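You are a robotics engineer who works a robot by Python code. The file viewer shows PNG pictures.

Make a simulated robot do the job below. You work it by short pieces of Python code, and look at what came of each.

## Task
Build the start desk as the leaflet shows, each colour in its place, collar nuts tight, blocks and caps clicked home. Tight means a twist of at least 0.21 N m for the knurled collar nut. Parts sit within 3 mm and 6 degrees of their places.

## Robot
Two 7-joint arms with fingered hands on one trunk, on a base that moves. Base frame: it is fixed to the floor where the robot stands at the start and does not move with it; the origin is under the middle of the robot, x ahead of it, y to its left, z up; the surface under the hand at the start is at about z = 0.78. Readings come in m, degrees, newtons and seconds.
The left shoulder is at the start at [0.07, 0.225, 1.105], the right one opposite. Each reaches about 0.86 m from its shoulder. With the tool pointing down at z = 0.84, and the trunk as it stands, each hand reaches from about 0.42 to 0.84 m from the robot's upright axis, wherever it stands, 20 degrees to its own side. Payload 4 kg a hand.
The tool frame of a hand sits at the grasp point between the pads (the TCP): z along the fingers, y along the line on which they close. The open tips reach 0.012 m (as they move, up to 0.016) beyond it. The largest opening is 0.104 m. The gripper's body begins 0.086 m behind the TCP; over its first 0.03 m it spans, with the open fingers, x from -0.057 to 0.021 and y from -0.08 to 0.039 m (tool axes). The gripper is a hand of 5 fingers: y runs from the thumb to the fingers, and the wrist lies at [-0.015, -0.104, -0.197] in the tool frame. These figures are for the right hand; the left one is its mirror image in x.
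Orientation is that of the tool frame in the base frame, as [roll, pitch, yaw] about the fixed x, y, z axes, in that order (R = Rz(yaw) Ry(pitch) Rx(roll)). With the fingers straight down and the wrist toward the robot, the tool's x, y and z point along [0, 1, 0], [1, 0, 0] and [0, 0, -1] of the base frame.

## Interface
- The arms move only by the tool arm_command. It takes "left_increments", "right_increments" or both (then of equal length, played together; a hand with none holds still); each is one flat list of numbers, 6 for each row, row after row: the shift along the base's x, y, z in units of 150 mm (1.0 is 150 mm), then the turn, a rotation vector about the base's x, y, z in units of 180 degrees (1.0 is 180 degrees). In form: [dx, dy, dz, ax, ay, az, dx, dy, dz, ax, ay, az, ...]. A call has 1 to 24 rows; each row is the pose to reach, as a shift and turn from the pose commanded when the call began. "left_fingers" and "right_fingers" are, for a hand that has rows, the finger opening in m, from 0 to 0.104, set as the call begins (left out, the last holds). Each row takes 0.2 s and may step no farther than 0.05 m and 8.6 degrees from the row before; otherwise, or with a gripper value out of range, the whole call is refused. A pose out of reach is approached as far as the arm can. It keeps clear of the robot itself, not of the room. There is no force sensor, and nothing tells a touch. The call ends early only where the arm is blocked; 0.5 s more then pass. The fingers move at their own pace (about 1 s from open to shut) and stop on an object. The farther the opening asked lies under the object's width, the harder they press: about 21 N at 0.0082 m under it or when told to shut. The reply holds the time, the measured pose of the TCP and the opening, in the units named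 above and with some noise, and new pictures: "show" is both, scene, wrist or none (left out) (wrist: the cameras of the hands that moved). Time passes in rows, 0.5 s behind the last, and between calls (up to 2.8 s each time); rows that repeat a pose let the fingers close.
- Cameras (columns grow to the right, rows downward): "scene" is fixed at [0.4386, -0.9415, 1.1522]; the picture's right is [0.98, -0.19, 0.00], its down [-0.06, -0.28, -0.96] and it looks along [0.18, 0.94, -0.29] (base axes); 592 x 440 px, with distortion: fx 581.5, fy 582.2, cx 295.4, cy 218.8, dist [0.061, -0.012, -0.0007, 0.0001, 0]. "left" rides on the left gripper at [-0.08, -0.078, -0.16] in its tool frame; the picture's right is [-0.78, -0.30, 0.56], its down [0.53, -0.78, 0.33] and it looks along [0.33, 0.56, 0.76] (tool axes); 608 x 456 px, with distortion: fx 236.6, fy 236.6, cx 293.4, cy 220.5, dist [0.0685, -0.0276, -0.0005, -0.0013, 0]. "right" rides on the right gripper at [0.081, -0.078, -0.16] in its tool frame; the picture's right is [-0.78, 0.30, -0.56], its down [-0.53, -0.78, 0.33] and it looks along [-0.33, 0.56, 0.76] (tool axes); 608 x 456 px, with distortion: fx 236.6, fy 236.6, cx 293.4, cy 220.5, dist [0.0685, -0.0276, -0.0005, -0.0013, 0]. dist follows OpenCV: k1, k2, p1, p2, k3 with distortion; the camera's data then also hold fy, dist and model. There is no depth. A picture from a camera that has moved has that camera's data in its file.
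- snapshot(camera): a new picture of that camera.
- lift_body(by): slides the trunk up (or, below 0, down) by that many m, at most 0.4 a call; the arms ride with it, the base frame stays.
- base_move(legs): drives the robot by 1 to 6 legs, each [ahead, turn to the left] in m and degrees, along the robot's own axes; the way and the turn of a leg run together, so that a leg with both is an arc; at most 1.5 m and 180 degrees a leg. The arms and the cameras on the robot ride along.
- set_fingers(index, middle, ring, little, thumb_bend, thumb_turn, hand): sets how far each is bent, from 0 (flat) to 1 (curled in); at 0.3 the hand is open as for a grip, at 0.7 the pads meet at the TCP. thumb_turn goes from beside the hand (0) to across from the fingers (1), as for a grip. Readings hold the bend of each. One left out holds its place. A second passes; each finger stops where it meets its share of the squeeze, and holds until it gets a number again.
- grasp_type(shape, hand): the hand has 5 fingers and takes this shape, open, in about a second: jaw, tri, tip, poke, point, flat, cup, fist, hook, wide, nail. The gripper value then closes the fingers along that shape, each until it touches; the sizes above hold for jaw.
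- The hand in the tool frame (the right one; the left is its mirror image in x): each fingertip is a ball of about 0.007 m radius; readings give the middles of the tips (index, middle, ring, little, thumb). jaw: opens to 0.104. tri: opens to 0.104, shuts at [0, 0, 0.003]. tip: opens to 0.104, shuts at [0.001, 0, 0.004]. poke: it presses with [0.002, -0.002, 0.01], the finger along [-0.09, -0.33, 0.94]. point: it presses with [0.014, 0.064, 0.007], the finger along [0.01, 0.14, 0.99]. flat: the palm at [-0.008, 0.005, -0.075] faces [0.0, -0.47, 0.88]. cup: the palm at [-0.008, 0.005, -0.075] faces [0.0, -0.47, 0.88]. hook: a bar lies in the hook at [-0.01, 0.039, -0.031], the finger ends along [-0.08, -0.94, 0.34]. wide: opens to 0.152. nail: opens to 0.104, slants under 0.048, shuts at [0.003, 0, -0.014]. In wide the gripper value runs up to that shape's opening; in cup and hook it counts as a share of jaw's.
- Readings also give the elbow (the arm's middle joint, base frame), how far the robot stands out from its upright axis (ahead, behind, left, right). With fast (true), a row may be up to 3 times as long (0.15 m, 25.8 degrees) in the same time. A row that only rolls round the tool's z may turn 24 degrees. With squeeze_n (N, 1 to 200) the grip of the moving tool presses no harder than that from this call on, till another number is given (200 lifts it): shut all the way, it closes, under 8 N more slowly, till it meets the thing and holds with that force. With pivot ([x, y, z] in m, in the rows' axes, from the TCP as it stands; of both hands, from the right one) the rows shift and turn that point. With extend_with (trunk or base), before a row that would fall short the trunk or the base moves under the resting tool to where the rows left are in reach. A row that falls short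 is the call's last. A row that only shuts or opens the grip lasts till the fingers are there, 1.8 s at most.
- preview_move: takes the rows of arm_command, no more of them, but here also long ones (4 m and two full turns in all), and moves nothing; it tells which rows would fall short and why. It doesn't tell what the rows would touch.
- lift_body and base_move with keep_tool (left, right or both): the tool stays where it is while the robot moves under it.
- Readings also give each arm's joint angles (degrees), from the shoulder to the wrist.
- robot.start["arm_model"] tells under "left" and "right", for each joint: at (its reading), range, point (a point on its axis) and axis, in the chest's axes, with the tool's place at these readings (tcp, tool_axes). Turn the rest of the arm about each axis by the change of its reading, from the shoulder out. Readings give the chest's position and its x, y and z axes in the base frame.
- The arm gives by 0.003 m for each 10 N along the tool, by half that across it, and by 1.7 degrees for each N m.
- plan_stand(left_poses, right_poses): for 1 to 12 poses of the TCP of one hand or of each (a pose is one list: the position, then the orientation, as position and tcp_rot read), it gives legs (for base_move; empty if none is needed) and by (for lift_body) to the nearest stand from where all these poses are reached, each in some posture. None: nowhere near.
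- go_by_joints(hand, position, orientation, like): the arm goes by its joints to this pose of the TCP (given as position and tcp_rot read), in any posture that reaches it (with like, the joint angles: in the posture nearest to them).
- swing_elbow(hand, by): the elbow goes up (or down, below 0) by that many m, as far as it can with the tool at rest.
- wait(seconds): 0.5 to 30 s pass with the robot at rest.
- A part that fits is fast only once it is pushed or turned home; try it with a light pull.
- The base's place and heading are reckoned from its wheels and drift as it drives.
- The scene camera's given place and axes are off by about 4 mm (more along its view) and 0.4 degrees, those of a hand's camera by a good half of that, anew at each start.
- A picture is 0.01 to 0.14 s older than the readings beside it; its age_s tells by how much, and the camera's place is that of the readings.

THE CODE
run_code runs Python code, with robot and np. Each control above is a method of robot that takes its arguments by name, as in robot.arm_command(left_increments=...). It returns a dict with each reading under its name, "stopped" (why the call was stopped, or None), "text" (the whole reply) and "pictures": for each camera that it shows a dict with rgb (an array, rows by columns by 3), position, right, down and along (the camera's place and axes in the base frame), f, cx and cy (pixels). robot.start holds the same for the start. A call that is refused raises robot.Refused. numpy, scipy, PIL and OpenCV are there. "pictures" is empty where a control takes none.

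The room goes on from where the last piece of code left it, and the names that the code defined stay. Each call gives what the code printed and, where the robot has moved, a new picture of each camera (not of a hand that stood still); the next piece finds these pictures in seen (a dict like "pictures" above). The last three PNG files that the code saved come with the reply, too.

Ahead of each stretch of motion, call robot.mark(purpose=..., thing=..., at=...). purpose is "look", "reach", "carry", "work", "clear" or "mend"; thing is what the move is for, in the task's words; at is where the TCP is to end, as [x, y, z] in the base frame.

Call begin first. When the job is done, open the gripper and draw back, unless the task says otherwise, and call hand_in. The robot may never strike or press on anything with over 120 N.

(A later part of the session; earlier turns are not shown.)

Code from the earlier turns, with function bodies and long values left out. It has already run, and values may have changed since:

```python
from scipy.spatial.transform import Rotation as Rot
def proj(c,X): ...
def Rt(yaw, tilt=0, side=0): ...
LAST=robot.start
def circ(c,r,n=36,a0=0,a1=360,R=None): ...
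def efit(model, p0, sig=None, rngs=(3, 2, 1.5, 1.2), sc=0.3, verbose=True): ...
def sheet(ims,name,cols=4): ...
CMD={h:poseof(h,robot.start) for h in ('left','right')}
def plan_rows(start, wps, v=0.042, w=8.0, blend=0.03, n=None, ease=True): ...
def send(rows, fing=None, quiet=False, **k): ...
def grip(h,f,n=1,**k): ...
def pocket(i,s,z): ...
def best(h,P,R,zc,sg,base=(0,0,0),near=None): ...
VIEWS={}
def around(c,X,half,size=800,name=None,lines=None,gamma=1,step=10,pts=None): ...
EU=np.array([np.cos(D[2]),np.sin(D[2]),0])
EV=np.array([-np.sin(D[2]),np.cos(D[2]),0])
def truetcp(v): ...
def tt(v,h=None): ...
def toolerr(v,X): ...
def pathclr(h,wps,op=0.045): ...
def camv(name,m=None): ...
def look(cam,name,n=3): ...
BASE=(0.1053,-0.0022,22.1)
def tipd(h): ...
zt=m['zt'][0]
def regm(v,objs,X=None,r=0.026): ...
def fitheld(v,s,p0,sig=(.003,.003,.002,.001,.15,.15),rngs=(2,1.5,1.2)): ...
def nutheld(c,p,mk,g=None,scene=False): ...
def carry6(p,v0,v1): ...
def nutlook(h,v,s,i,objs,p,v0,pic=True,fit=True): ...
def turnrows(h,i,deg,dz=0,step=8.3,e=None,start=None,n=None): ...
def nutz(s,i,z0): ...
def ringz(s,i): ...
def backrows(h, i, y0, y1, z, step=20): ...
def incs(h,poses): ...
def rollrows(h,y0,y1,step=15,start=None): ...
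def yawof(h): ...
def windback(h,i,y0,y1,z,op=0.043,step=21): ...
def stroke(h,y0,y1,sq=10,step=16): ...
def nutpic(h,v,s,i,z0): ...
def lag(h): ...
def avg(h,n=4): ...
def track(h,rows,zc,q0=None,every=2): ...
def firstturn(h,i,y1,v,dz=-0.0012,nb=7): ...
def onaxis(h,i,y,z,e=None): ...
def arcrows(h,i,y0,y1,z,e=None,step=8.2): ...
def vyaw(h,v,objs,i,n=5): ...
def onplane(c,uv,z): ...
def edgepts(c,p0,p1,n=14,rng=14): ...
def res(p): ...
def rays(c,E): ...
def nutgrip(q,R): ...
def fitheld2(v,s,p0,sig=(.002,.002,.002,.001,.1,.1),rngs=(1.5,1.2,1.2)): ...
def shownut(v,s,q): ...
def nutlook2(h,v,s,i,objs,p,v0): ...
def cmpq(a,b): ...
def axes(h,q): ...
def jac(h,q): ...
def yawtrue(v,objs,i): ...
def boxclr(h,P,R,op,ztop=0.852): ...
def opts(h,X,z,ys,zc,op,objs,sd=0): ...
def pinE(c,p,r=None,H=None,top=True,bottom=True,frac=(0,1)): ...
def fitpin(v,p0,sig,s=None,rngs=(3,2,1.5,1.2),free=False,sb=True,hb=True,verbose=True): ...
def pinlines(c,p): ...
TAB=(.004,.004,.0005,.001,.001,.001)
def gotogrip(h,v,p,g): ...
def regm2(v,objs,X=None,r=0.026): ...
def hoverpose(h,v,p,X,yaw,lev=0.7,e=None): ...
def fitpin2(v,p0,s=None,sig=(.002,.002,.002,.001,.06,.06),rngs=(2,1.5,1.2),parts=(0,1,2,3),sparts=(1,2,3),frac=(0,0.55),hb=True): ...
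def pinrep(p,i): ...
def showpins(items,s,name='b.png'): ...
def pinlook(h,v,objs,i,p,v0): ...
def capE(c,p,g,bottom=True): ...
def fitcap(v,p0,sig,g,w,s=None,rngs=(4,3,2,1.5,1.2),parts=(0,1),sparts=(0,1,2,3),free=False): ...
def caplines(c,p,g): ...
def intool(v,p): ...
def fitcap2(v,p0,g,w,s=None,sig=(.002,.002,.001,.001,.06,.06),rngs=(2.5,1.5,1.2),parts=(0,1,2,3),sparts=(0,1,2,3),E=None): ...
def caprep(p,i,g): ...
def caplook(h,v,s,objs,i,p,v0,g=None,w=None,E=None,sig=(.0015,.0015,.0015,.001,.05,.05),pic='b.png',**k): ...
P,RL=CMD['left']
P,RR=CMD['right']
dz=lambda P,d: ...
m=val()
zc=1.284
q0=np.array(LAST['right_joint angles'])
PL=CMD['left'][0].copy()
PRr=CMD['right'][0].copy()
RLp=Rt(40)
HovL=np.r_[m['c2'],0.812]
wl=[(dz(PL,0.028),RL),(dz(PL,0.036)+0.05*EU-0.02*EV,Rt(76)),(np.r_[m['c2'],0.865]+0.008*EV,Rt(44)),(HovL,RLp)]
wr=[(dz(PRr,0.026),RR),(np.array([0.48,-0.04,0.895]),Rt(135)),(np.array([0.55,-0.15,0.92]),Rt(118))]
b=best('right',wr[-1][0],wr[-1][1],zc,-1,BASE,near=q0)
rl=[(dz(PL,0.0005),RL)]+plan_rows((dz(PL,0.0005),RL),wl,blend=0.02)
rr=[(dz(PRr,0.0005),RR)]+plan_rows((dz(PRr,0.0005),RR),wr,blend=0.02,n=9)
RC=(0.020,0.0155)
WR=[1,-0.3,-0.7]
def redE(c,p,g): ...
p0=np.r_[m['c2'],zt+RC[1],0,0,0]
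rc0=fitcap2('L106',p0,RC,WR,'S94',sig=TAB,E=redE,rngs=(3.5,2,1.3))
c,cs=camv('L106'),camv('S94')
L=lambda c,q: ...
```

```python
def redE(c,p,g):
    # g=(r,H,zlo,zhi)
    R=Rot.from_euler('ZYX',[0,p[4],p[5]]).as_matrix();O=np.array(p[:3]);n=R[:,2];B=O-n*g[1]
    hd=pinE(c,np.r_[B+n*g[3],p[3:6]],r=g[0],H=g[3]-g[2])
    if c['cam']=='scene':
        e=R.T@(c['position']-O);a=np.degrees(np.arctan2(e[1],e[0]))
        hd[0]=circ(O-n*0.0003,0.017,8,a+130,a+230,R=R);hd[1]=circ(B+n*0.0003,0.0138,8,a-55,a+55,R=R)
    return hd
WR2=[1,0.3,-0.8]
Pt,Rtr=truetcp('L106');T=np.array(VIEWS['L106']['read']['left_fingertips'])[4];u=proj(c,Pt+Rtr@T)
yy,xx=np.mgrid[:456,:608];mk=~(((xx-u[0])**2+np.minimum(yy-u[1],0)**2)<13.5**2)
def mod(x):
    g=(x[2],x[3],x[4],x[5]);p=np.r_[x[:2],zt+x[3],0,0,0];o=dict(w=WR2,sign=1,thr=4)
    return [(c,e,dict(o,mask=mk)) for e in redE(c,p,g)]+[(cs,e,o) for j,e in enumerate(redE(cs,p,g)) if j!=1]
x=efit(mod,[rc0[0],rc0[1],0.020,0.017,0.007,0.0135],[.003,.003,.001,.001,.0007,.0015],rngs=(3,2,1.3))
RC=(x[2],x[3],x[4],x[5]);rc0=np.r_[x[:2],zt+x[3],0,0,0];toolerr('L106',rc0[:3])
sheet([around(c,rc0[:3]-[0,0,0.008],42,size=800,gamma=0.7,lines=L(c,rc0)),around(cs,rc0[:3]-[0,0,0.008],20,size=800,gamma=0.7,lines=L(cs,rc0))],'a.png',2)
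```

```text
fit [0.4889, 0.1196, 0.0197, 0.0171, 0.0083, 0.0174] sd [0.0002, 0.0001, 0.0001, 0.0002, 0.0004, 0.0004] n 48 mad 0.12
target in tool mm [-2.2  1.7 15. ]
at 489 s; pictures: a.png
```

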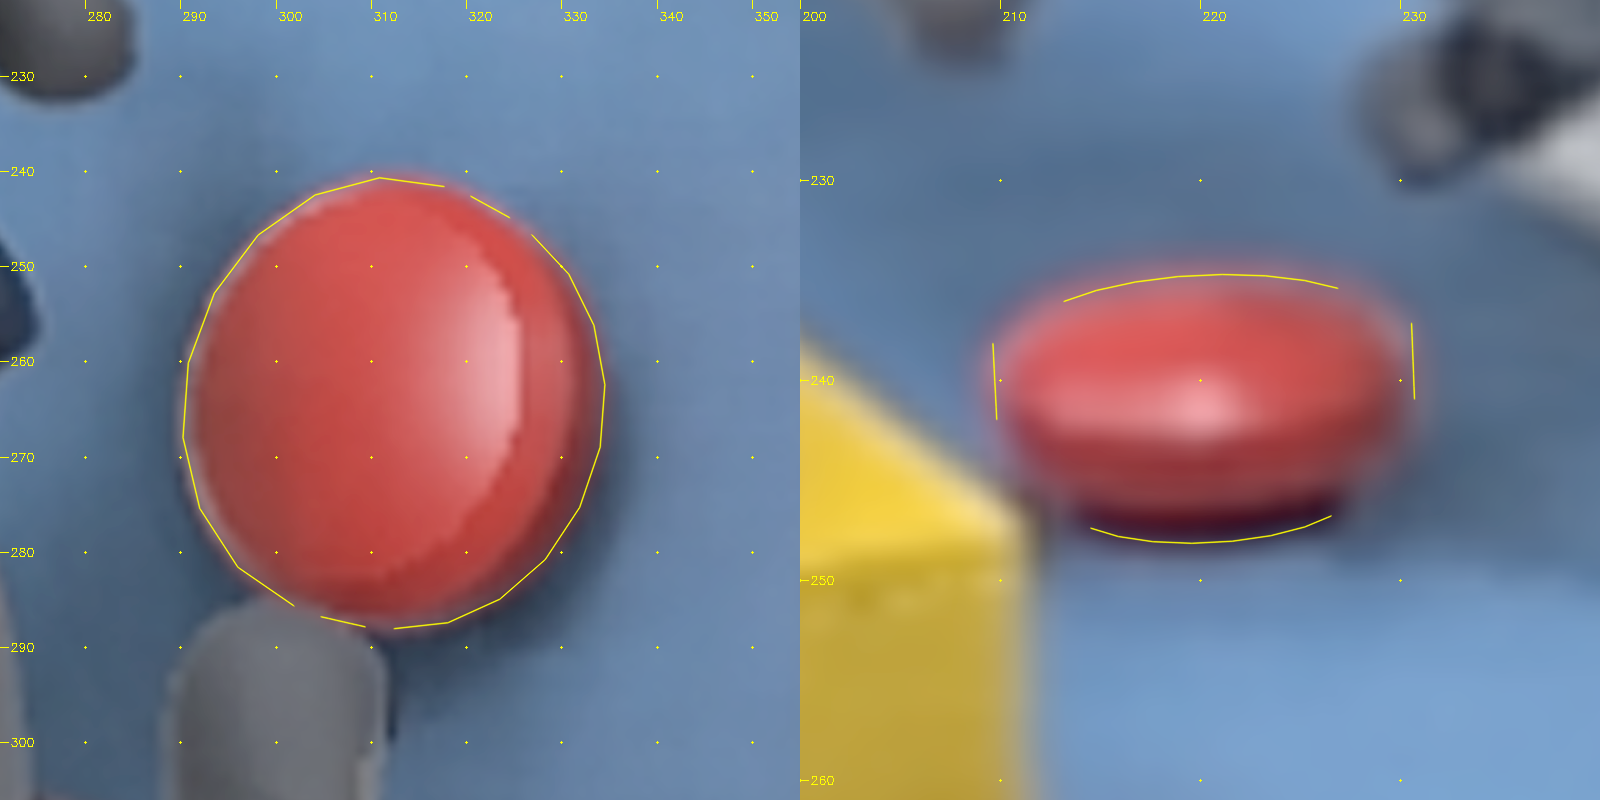

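```python
GR=np.array([-0.0011,-0.0002,-0.0186])
Pg=gotogrip('left','L106',rc0,GR);print(Pg)
robot.mark(purpose='reach',thing='red cap',at=Pg.tolist())
send({'left':[(dz(Pg,d),RLp) for d in (0.022,0.008,0.0)]})
look('left','L107',4);regm('L107','T1 T2 W');tt('L107');look('scene','S95',6)
rc1=fitcap2('L107',rc0,RC,WR2,None,sig=(.002,.002,.0002,.001,.001,.001),E=redE);toolerr('L107',rc1[:3])
c,cs=camv('L107'),camv('S95')
sheet([around(c,rc1[:3]-[0,0,0.008],50,size=800,gamma=0.7,lines=L(c,rc1)),around(cs,rc1[:3]-[0,0,0.008],28,size=800,gamma=0.7,lines=L(cs,rc1))],'a.png',2)
```

```text
[0.48911646 0.11660184 0.77841071]
left t=490.4 P [0.4900391953208396, 0.11698762073248939, 0.7808999999999999] rpy [179.9, -0.2, 40.6] err mm [0.9, 0.4, 2.5] deg [0.1, -0.2, 0.0] open 0.0476 q [53, 25, -100, 95, 44, -33, 12] chest 1.284
L107 jit [0.3, 1.5, -0.5, -0.8, 0.4, 2.1] {'T1': None, 'T2': 0.11, 'W': 0.18}
L107 true TCP [0.4879, 0.1187, 0.7803] minus cmd uvz mm [-0.5, 2.3, 1.8] rot [0.09, -0.15, -0.07]
fit [0.4872, 0.1188, 0.7981, -0.0, 0.0001, 0.0001] sd [0.0001, 0.0001, 0.0002, 0.001, 0.001, 0.001] n 32 mad 0.22
target in tool mm [ -0.4  -0.6 -17.8]
at 490 s; pictures: scene, left, a.png
```

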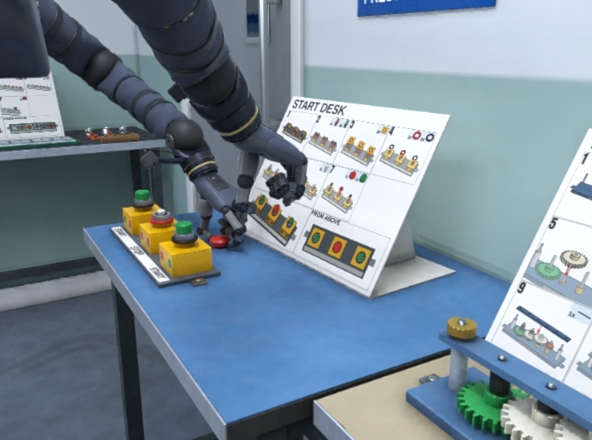

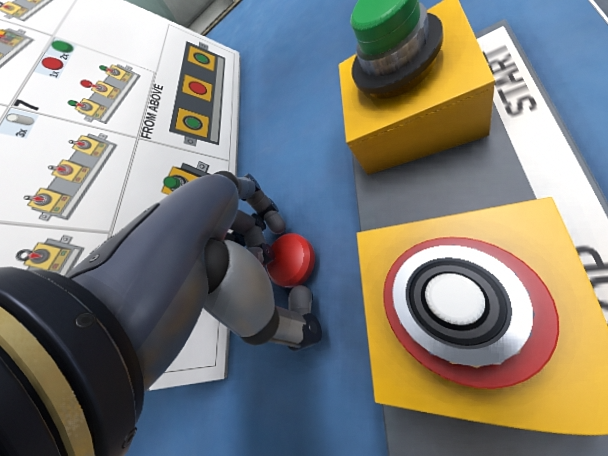

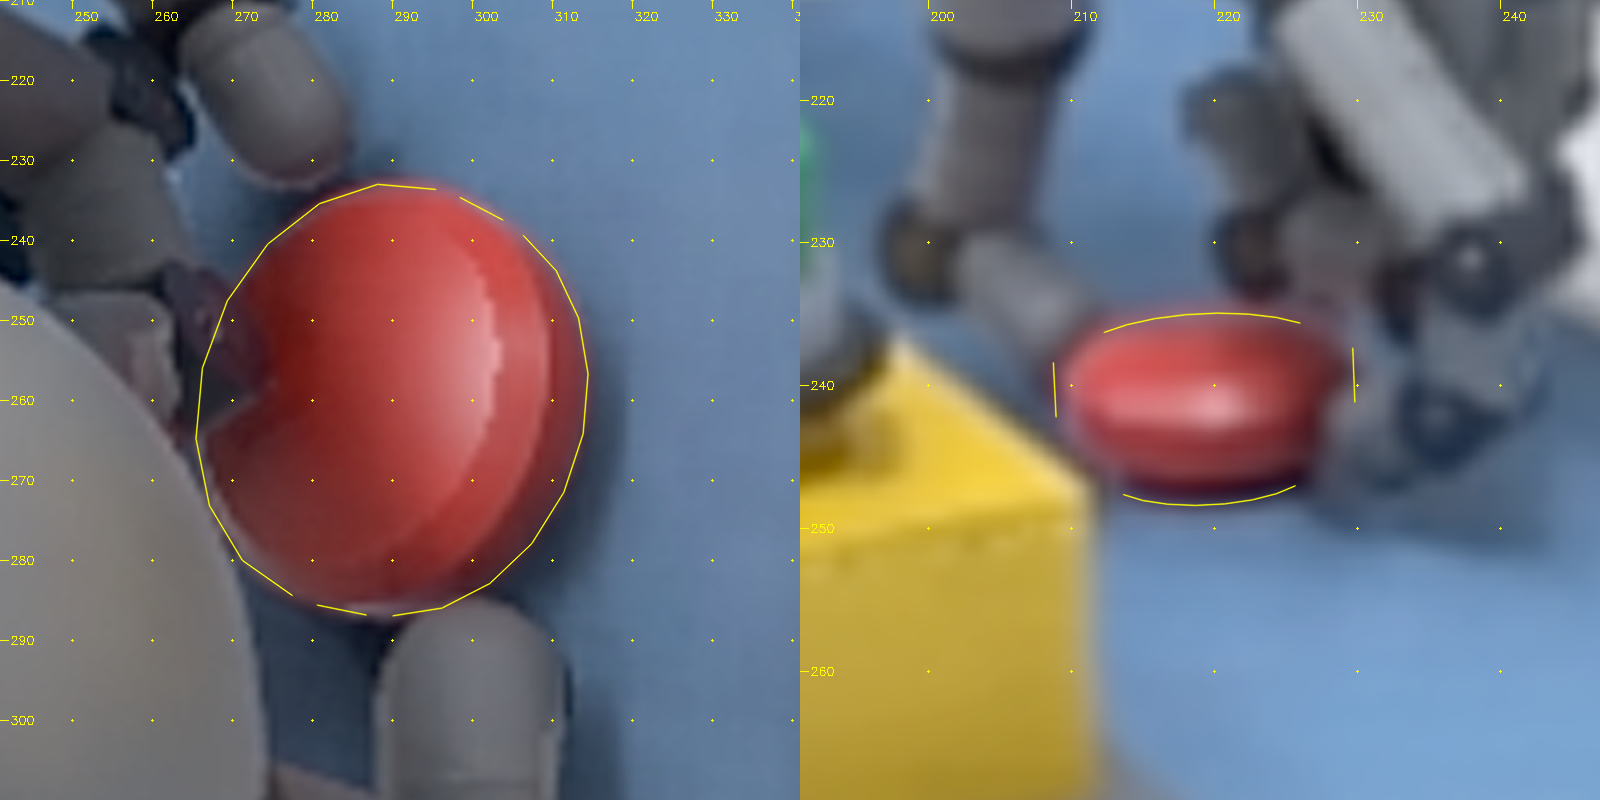

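```python
robot.mark(purpose='reach',thing='red cap, pinch',at=Pg.tolist())
grip('left',0.0,squeeze_n=5);tipd('left')
look('left','L108',4);regm('L108','T1 T2 W');tt('L108');look('scene','S96',6)
rc2=fitcap2('L108',rc1,RC,WR2,'S96',sig=(.002,.002,.001,.001,.06,.06),E=redE,sparts=(0,1));toolerr('L108',rc2[:3]);caprep(rc2,1,RC)
c,cs=camv('L108'),camv('S96')
sheet([around(c,rc2[:3]-[0,0,0.008],50,size=800,gamma=0.7,lines=L(c,rc2)),around(cs,rc2[:3]-[0,0,0.008],28,size=800,gamma=0.7,lines=L(cs,rc2))],'a.png',2);print(LAST['left_fingertips'],LAST['left_bend'])
```

```text
left t=491.7 P [0.4906431180847933, 0.11738167313405369, 0.7796999999999998] rpy [179.9, -0.2, 40.6] err mm [1.5, 0.8, 1.3] deg [0.1, -0.2, 0.0] open 0.035 q [53, 25, -100, 94, 44, -33, 12] chest 1.284
tips [-0.002   0.024  -0.0141] [-0.0025 -0.0255 -0.0151] apart 0.0495
L108 jit [0.4, 1.4, -0.6, -0.6, 0.2, 2.2] {'T1': None, 'T2': 0.11, 'W': 0.12}
L108 true TCP [0.488, 0.1186, 0.7799] minus cmd uvz mm [-0.5, 2.3, 1.5] rot [0.1, -0.16, -0.06]
fit [0.4866, 0.1183, 0.7998, 0.0, 0.0424, -0.0084] sd [0.0002, 0.0001, 0.0003, 0.001, 0.0128, 0.0136] n 41 mad 0.18
target in tool mm [ -1.2  -0.6 -19.9]
   cap foot u 96.1 v -36.9 z 0.7828 (top 0.7998); lean u 2.5 v -0.3 deg
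[[-0.002, 0.024, -0.0141], [0.0081, -0.0026, -0.0525], [0.0247, -0.0071, -0.0604], [0.0362, -0.0077, -0.0661], [-0.0025, -0.0255, -0.0151]] [0.69, 0.96, 0.98, 0.99, 0.47, 1.0]
at 492 s; pictures: scene, left, a.png
```

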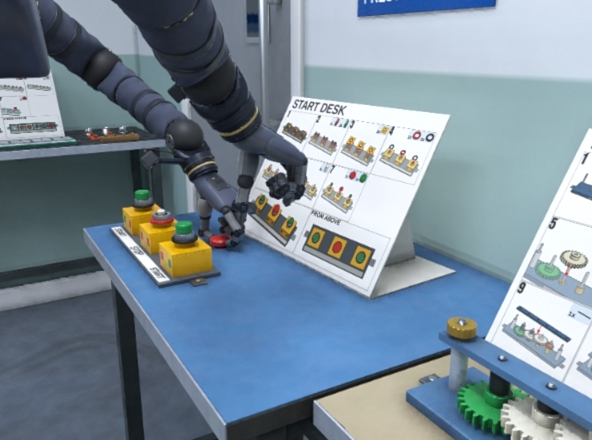

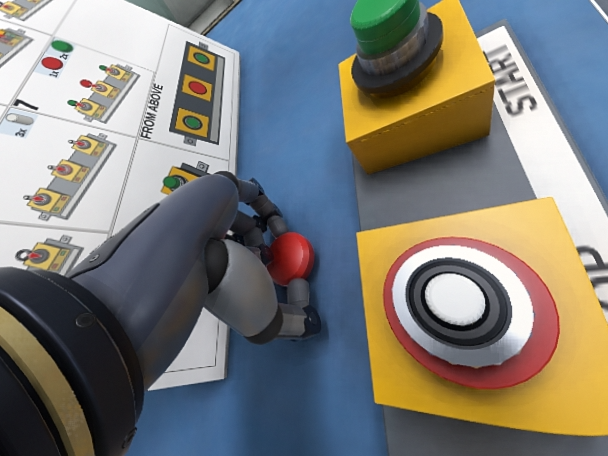

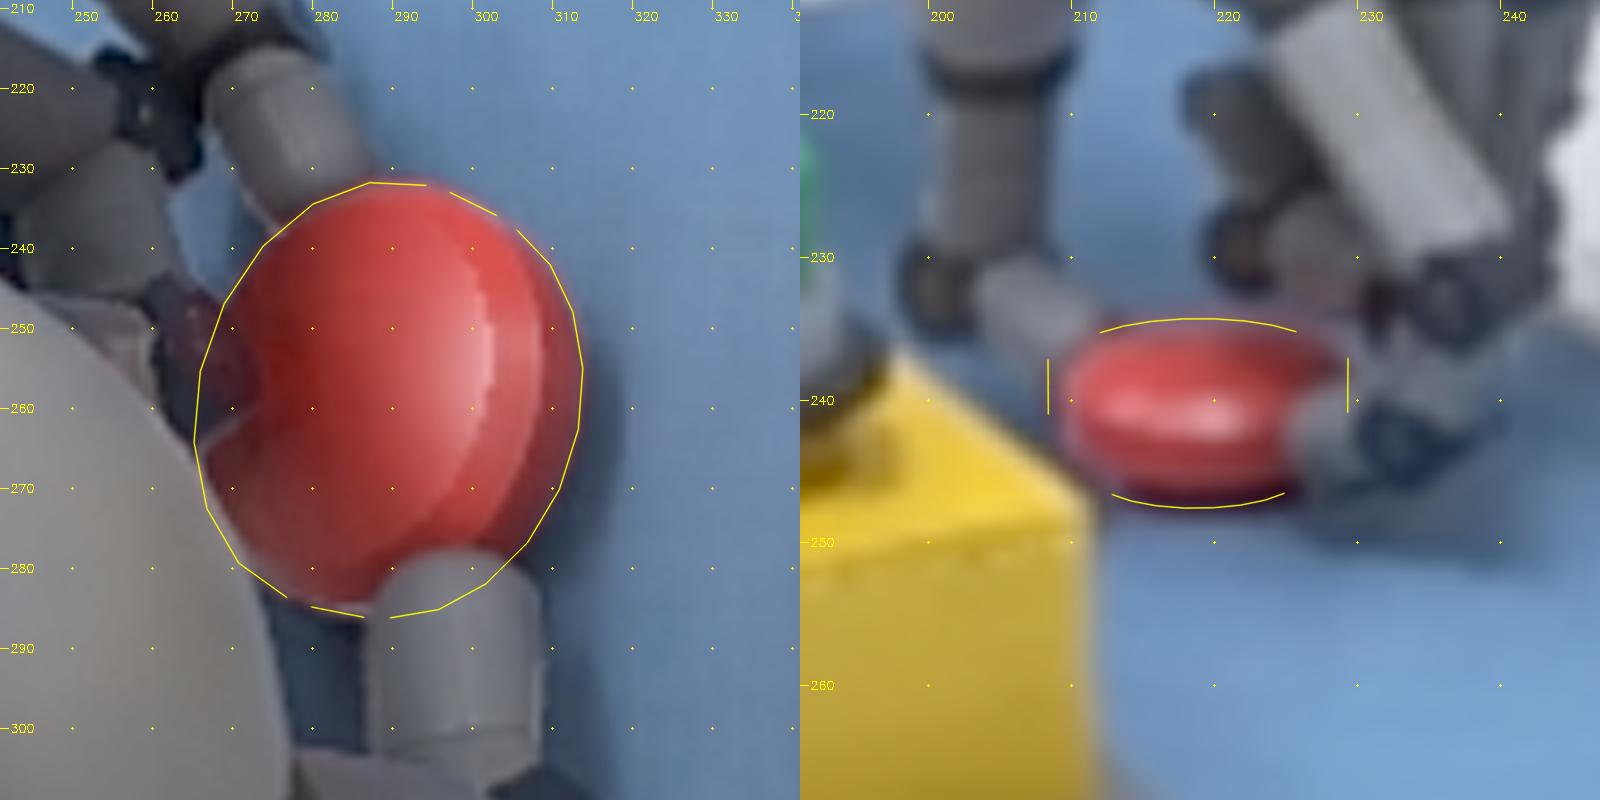

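```python
rc2b=rc2.copy();rc2b[4:]=0;rc2b[2]-=0.0005
Ph,RLh=hoverpose('left','L108',rc2b,pocket(1,0,0.8640+RC[1]),52,lev=0.0,e=np.array([-0.0005,0.0015,0.001]));print(Ph)
P0=CMD['left'][0].copy()
w=[(np.r_[P0[:2],0.862]-0.008*EU,Rt(43)),(np.r_[Ph[:2],0.876]+0.03*EU,Rt(50)),(np.r_[Ph[:2],0.872],RLh),(Ph,RLh)]
st=(dz(P0,0.016),RLp);rows=[(dz(P0,0.007),RLp),st]+plan_rows(st,w,v=0.036,blend=0.025)
fine=plan_rows(st,w,v=0.005,w=1,blend=0.025)
def capclr(P):
    d=P-pocket(1,0,0);uv=np.array([d@EU,d@EV]);zf=P[2]+0.002
    a=np.hypot(max(np.linalg.norm(np.maximum(np.abs(uv)-0.038,0))-0.02,0),max(zf-0.828,0));b=np.hypot(max(np.linalg.norm(uv)-0.042,0),max(zf-0.852,0));return min(a,b)
print(len(rows),min(capclr(P) for P,R in fine),np.min([boxclr('left',P,R,0.035,0.8585) for P,R in fine],0))
assert min(capclr(P) for P,R in fine)>0.008
robot.mark(purpose='carry',thing='red cap',at=Ph.tolist())
send({'left':rows});tipd('left')
rc3=caplook('left','L109','S97','T0 T1 T2 W',1,rc2b,'L108',g=RC,w=WR2,E=redE,pic='a.png',rngs=(1.2,),sig=(1e-5,)*6)
```

```text
[0.38475835 0.12121732 0.86062628]
9 0.01062627658007087 [0.064 0.009 0.064]
left t=493.9 P [0.3857739265370839, 0.12101797126949987, 0.8619999999999999] rpy [-179.9, 0.1, 52.6] err mm [1.0, -0.2, 1.4] deg [-0.0, 0.1, 0.0] open 0.0341 q [44, 38, -93, 127, 20, -56, 38] chest 1.283
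tips [-0.0023  0.024  -0.0132] [-0.0025 -0.0255 -0.0151] apart 0.0495
L109 jit [1.2, -0.3, -0.2, 0.6, 3.2, 0.4] {'T0': 0.2, 'T1': 0.16, 'T2': 0.09, 'W': 0.16}
L109 true TCP [0.3837, 0.1219, 0.8618] minus cmd uvz mm [-0.8, 1.0, 1.2] rot [-0.05, 0.19, -0.04]
   cap foot u -0.9 v -0.6 z 0.8642 (top 0.8813); lean u 0.4 v 0.1 deg
fit [0.3825, 0.1213, 0.8813, -0.0, 0.0058, -0.0031] sd [0.0, 0.0, 0.0, 0.0, 0.0, 0.0] n 29 mad 0.46
   cap foot u -0.9 v -0.6 z 0.8642 (top 0.8813); lean u 0.4 v 0.1 deg
target in tool mm [ -1.2  -0.6 -19.4]
at 494 s; pictures: scene, left, a.png
```

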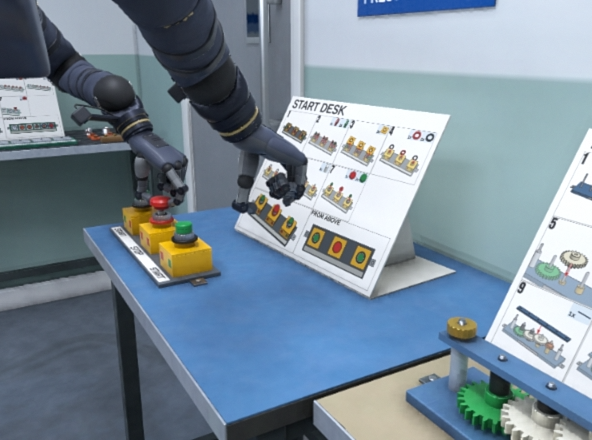

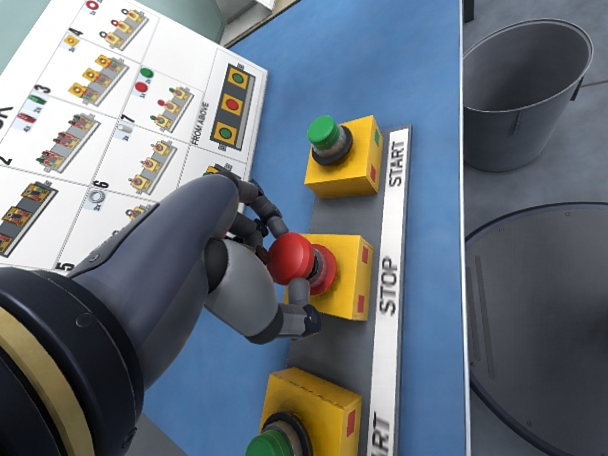

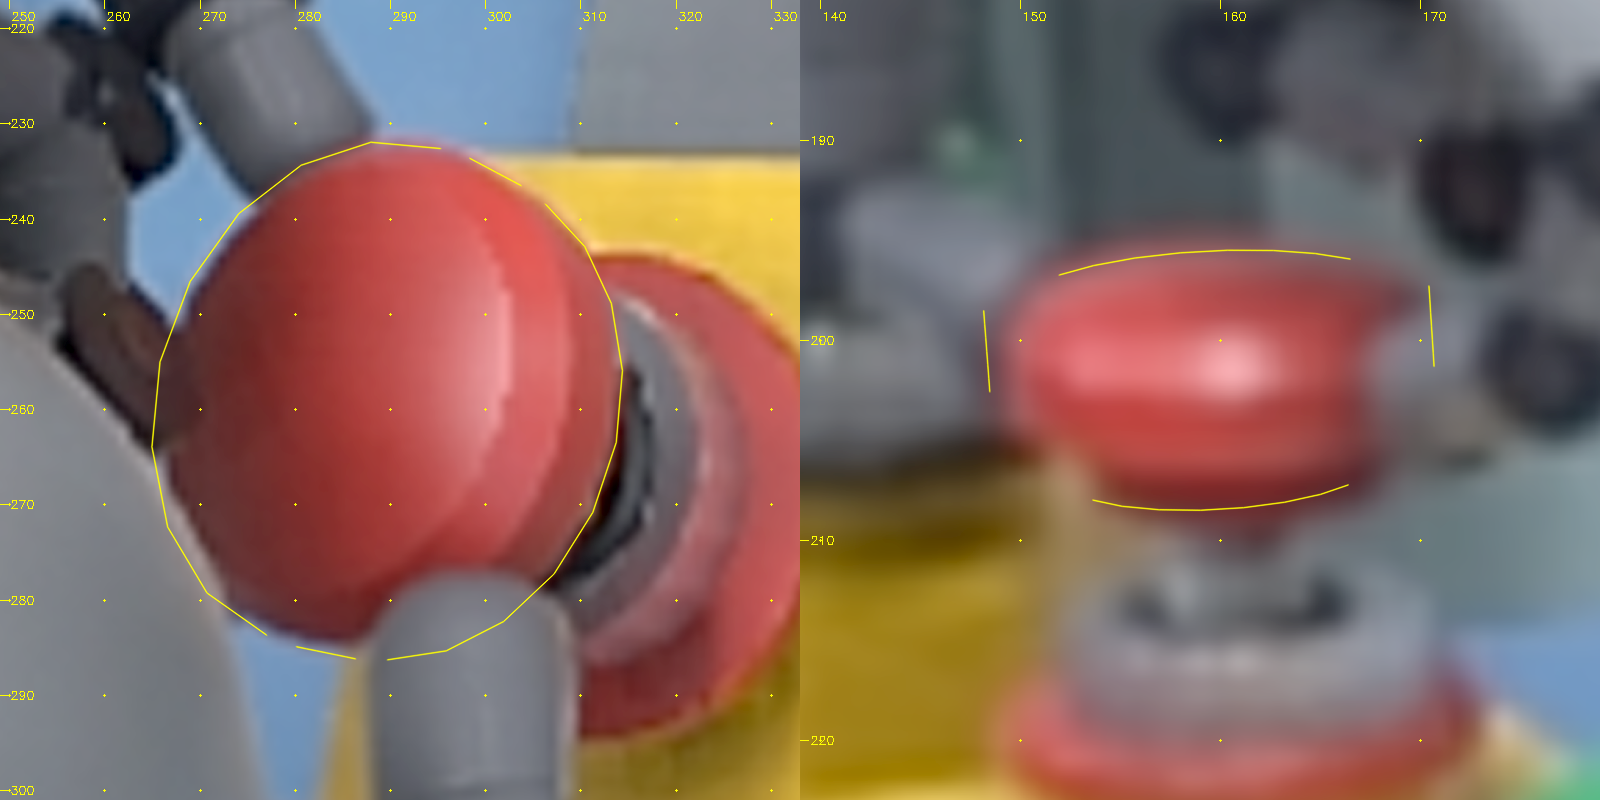

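```python
c,cs=camv('L109'),camv('S97')
for w_ in ([1,-0.8,-0.2],[1,-0.3,-0.7],[1,-0.5,-0.5]):
    q=fitcap2('L109',rc3,RC,w_,'S97',sig=(.002,.002,.0015,.001,.04,.04),E=redE,sparts=(0,1,2,3));caprep(q,1,RC);toolerr('L109',q[:3])
# direct check in the scene picture: skirt and nut against the stem axis
ax=[(proj(cs,np.array([pocket(1,0,z) for z in (0.84,0.885)])),(0,255,255))]
ring=lambda cc,X,r,col:(proj(cc,circ(X,r,40,0,359.9)[0]),col)
B=q[:3]-Rot.from_euler('ZYX',[0,q[4],q[5]]).as_matrix()[:,2]*RC[1]
sheet([around(c,q[:3]-[0,0,0.015],45,size=900,gamma=0.7,lines=L(c,q)+[ring(c,pocket(1,0,0.851),0.0165,(0,255,255))]),around(cs,q[:3]-[0,0,0.018],20,size=900,gamma=0.7,lines=L(cs,q)+ax+[ring(cs,pocket(1,0,0.851),0.0165,(0,255,255))])],'a.png',2)
```

```text
fit [0.383, 0.1209, 0.8805, 0.0, 0.0595, 0.0271] sd [0.0002, 0.0001, 0.0002, 0.001, 0.012, 0.0123] n 38 mad 0.11
   cap foot u -1.2 v -0.4 z 0.8635 (top 0.8805); lean u 2.7 v -2.6 deg
target in tool mm [ -1.2   0.  -18.7]
fit [0.3828, 0.1209, 0.8806, 0.0, 0.0633, 0.0164] sd [0.0002, 0.0001, 0.0002, 0.001, 0.0127, 0.0127] n 34 mad 0.14
   cap foot u -1.6 v -0.5 z 0.8636 (top 0.8806); lean u 3.1 v -2.1 deg
target in tool mm [ -1.4  -0.1 -18.8]
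fit [0.3828, 0.1209, 0.8806, -0.0, 0.0638, 0.0166] sd [0.0002, 0.0001, 0.0002, 0.001, 0.0126, 0.0124] n 35 mad 0.13
   cap foot u -1.5 v -0.5 z 0.8635 (top 0.8806); lean u 3.2 v -2.1 deg
target in tool mm [ -1.3  -0.1 -18.7]
at 494 s; pictures: a.png
```

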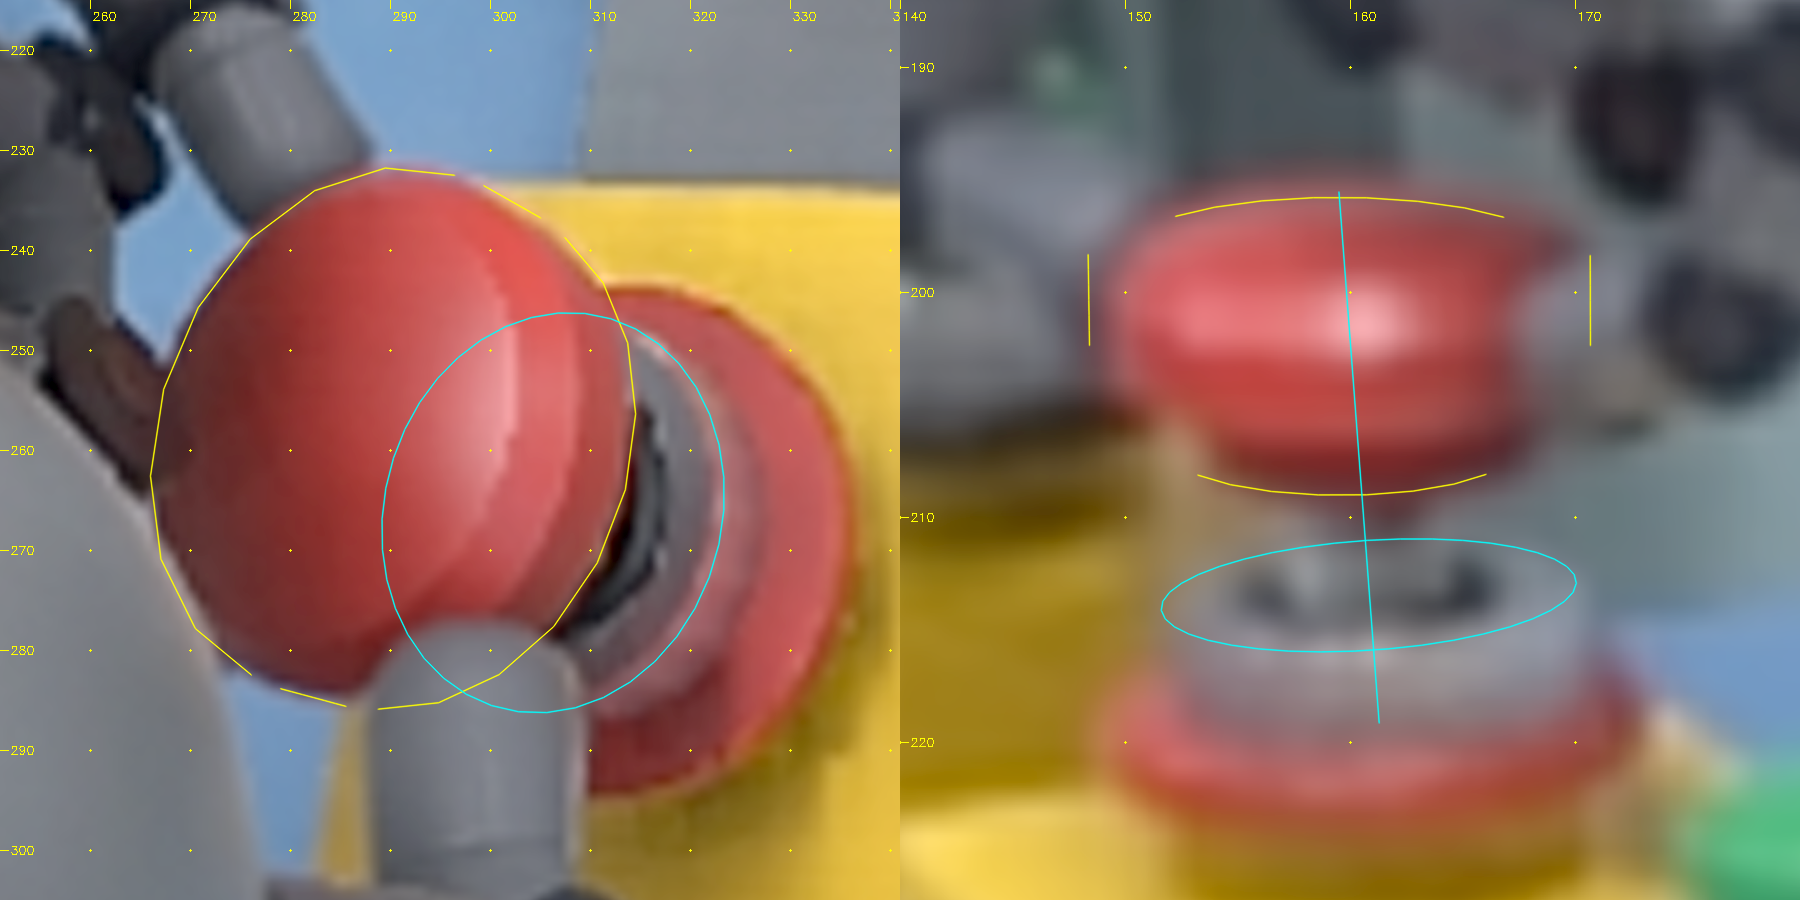

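```python
rc3=q.copy()
n=Rot.from_euler('ZYX',[0,q[4],q[5]]).as_matrix()[:,2];Q=Rot.from_rotvec(np.cross(n,[0,0,1.])*0.6).as_matrix()
RLh=Q@CMD['left'][1];P0=CMD['left'][0].copy();P1=P0+0.0012*EU+0.0005*EV-[0,0,0.0038]
robot.mark(purpose='carry',thing='red cap',at=dz(P1,-0.0045).tolist())
send({'left':[((P0+P1)/2+0.0003*EU,RLh),(P1,RLh)]})
WR3=[1,-0.7,-0.3]
rc4=caplook('left','L110','S98','T0 T1 T2 W',1,rc3,'L109',g=RC,w=WR3,E=redE,pic='a.png',sig=(.0015,.0015,.001,.001,.03,.03))
```

```text
left t=494.7 P [0.3870906592959112, 0.12270504413153967, 0.8577999999999999] rpy [177.8, -1.1, 52.6] err mm [1.4, 0.6, 1.0] deg [0.1, -0.2, 0.0] open 0.0341 q [42, 40, -93, 127, 16, -54, 38] chest 1.283
L110 jit [0.9, -0.2, -1.3, -0.8, 2.9, 0.3] {'T0': 0.2, 'T1': 0.1, 'T2': 0.08, 'W': 0.13}
L110 true TCP [0.3858, 0.1235, 0.8565] minus cmd uvz mm [0.5, 1.3, -0.3] rot [0.09, -0.17, -0.07]
   cap foot u 1.0 v 0.4 z 0.8582 (top 0.8752); lean u 0.9 v -0.8 deg
fit [0.3847, 0.1228, 0.8751, -0.0, 0.023, 0.0381] sd [0.0002, 0.0001, 0.0002, 0.001, 0.0115, 0.0127] n 41 mad 0.24
   cap foot u 1.6 v 0.8 z 0.8581 (top 0.8751); lean u 0.5 v -2.5 deg
target in tool mm [ -1.    0.3 -18.6]
at 495 s; pictures: scene, left, a.png
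```

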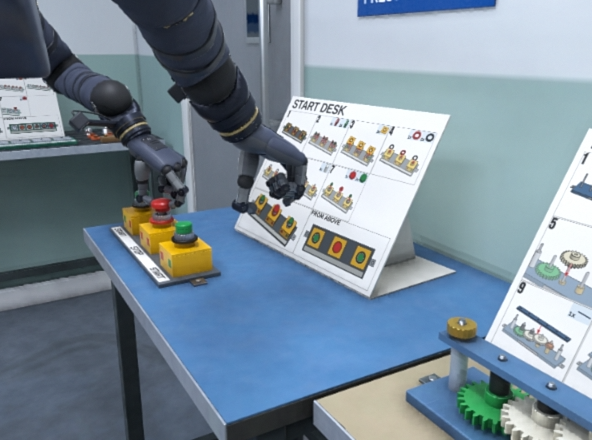

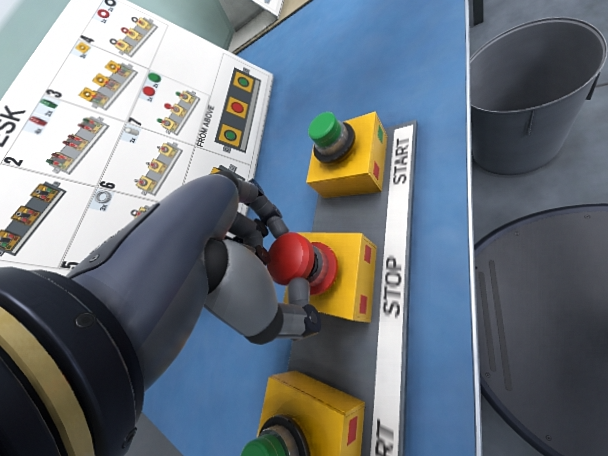

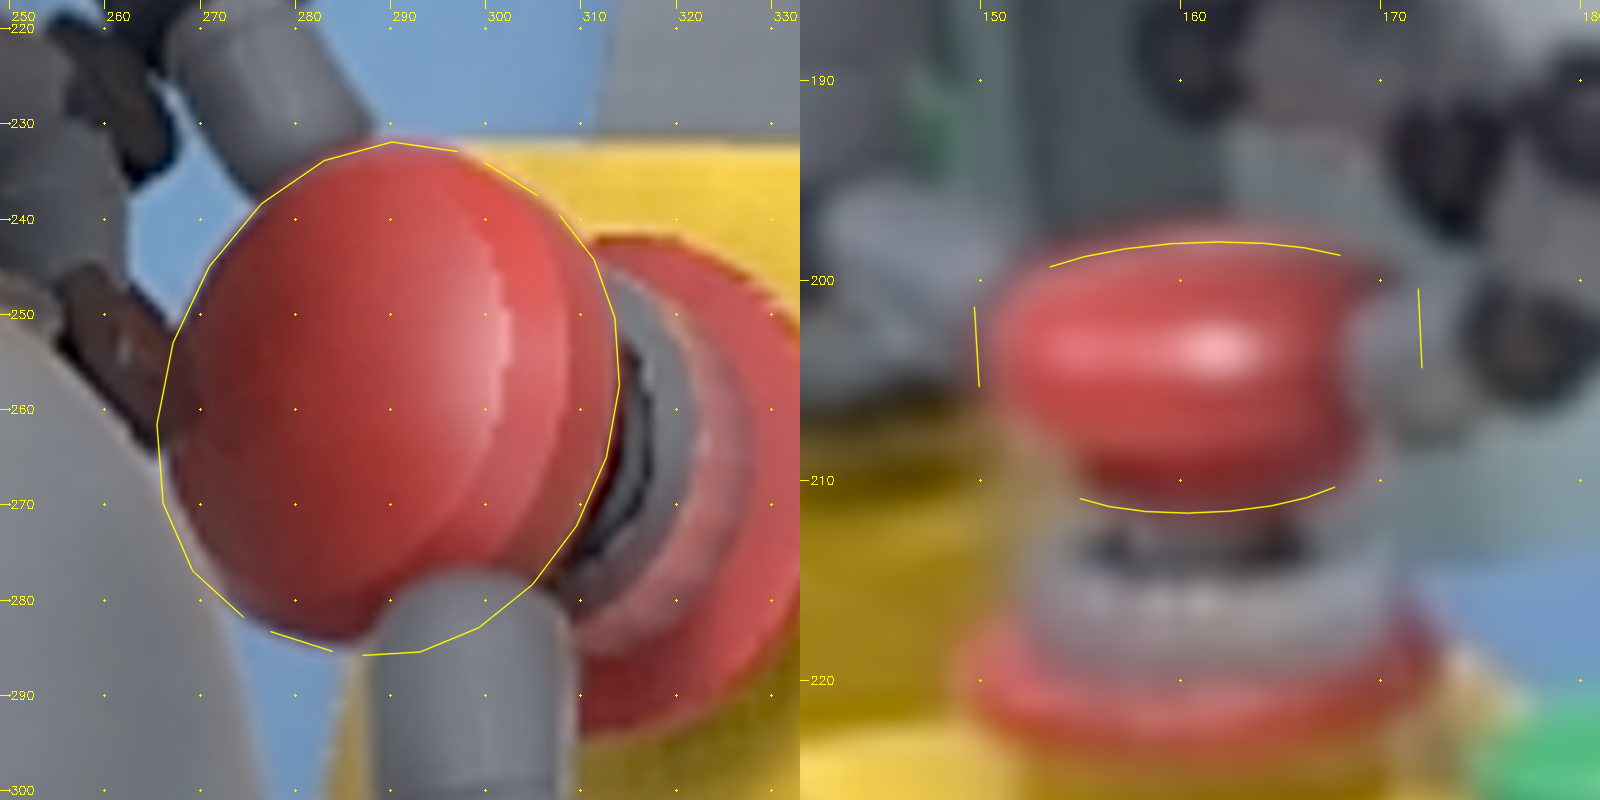

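```python
P0=CMD['left'][0].copy();P1=P0-0.0008*EU-0.0004*EV
send({'left':[(dz(P1,-0.0003),RLh),(dz(P1,-0.0018),RLh),(dz(P1,-0.0035),RLh)]})
rc5=caplook('left','L111','S99','T0 T1 T2 W',1,rc4,'L110',g=RC,w=WR3,E=redE,pic='a.png',sig=(.0015,.0015,.0015,.001,.04,.04));print(LAST['left_fingertips'])
```

```text
left t=495.7 P [0.38648179646980096, 0.12181101613478508, 0.8554999999999999] rpy [177.8, -1.1, 52.6] err mm [1.4, 0.4, 2.2] deg [0.1, -0.2, 0.0] open 0.0339 q [42, 39, -93, 127, 16, -54, 38] chest 1.283
L111 jit [0.6, -0.1, 0.2, -0.1, 1.5, 0.7] {'T0': 0.2, 'T1': 0.16, 'T2': 0.13, 'W': 0.1}
L111 true TCP [0.3848, 0.1226, 0.855] minus cmd uvz mm [0.1, 1.2, 1.7] rot [0.07, -0.23, -0.07]
   cap foot u 0.3 v 0.2 z 0.8566 (top 0.8736); lean u 0.5 v -2.4 deg
fit [0.3838, 0.1218, 0.8738, 0.0, 0.0418, 0.0387] sd [0.0002, 0.0001, 0.0002, 0.001, 0.0109, 0.0115] n 38 mad 0.10
   cap foot u 0.2 v 0.3 z 0.8568 (top 0.8738); lean u 1.6 v -2.9 deg
target in tool mm [ -0.9   0.4 -18.8]
[[-0.0023, 0.024, -0.0132], [0.0076, -0.0032, -0.0565], [0.025, -0.0055, -0.0638], [0.0353, -0.0063, -0.0687], [-0.0025, -0.0255, -0.0151]]
at 496 s; pictures: scene, a.png
```

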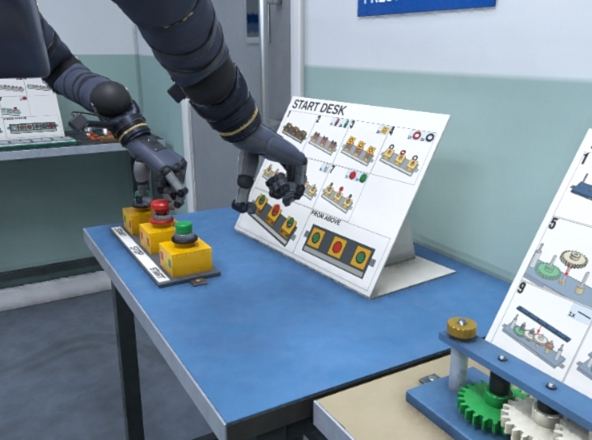

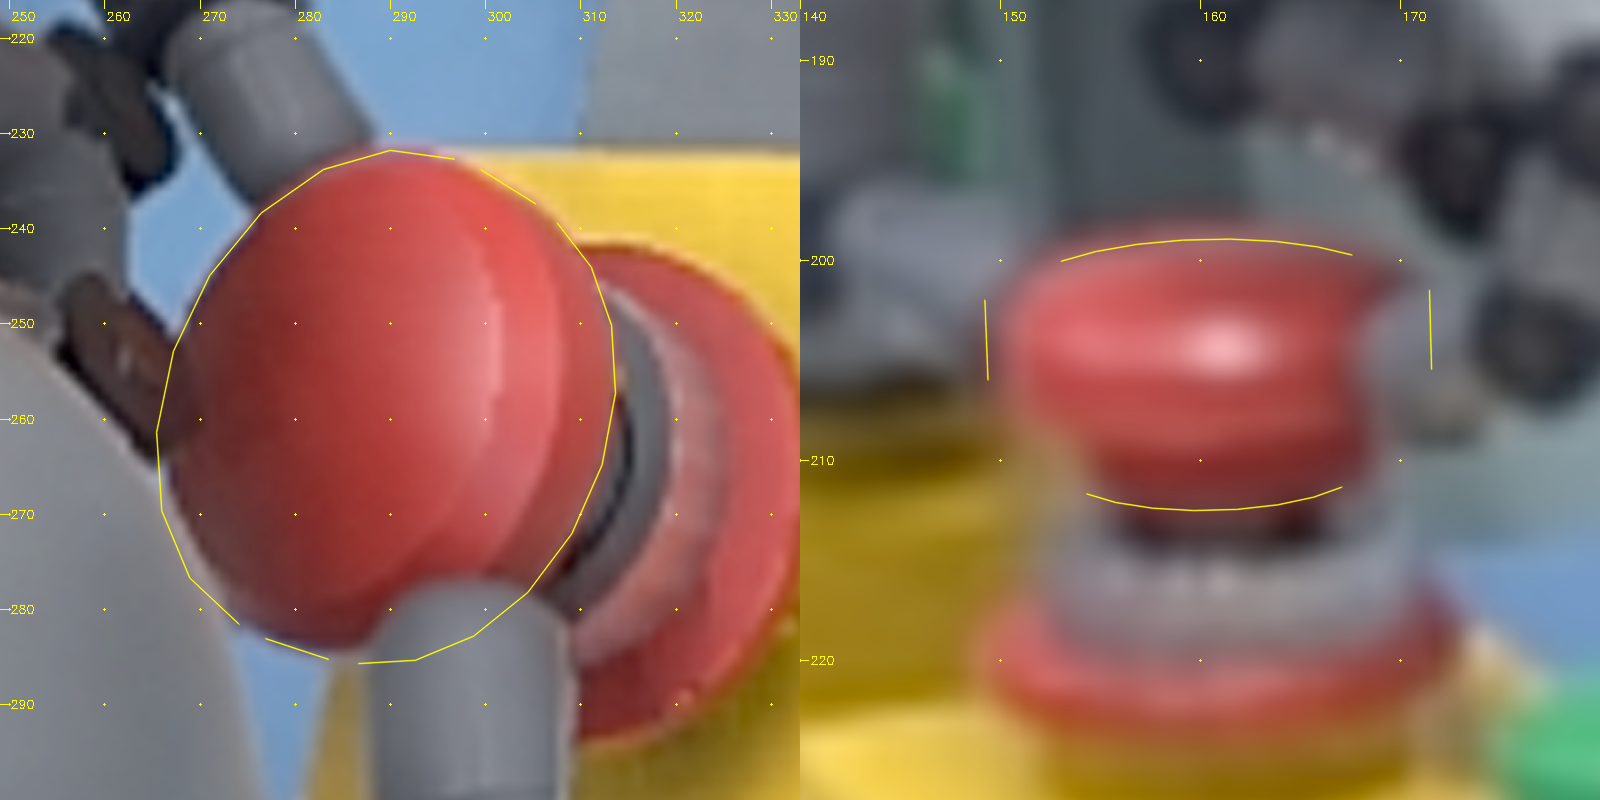

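```python
P0=CMD['left'][0].copy()
robot.mark(purpose='work',thing='red cap, press home',at=dz(P0,-0.010).tolist())
send({'left':[(dz(P0,-0.0018),RLh),(dz(P0,-0.0036),RLh)]})
rc6=caplook('left','L112','S100','T0 T1 T2 W',1,rc5,'L111',g=RC,w=WR3,E=redE,pic='a.png',sig=(.0015,.0015,.0015,.001,.04,.04));print(LAST['left_fingertips'])
```

```text
left t=496.3 P [0.3847907715580358, 0.12272776841746007, 0.8517999999999999] rpy [177.8, -1.1, 52.6] err mm [-0.3, 1.3, 2.1] deg [0.1, -0.2, 0.0] open 0.0339 q [42, 40, -94, 126, 16, -54, 38] chest 1.283
L112 jit [-0.3, 0.7, -0.6, -1.3, -0.0, 2.0] {'T0': 0.12, 'T1': 0.11, 'T2': 0.07, 'W': 0.14}
L112 true TCP [0.3836, 0.1231, 0.8526] minus cmd uvz mm [-0.9, 2.1, 2.8] rot [0.16, -0.12, -0.04]
   cap foot u -0.7 v 1.1 z 0.8544 (top 0.8714); lean u 1.6 v -3.0 deg
fit [0.3821, 0.1224, 0.8715, -0.0, 0.0363, 0.015] sd [0.0002, 0.0001, 0.0002, 0.001, 0.0116, 0.0118] n 40 mad 0.19
   cap foot u -1.3 v 1.0 z 0.8545 (top 0.8715); lean u 1.7 v -1.5 deg
target in tool mm [ -1.1  -0.1 -19. ]
[[-0.0021, 0.0237, -0.0141], [0.0076, -0.0032, -0.0565], [0.0247, -0.005, -0.0639], [0.0357, -0.0061, -0.07], [-0.0025, -0.0255, -0.0151]]
at 496 s; pictures: scene, a.png
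```

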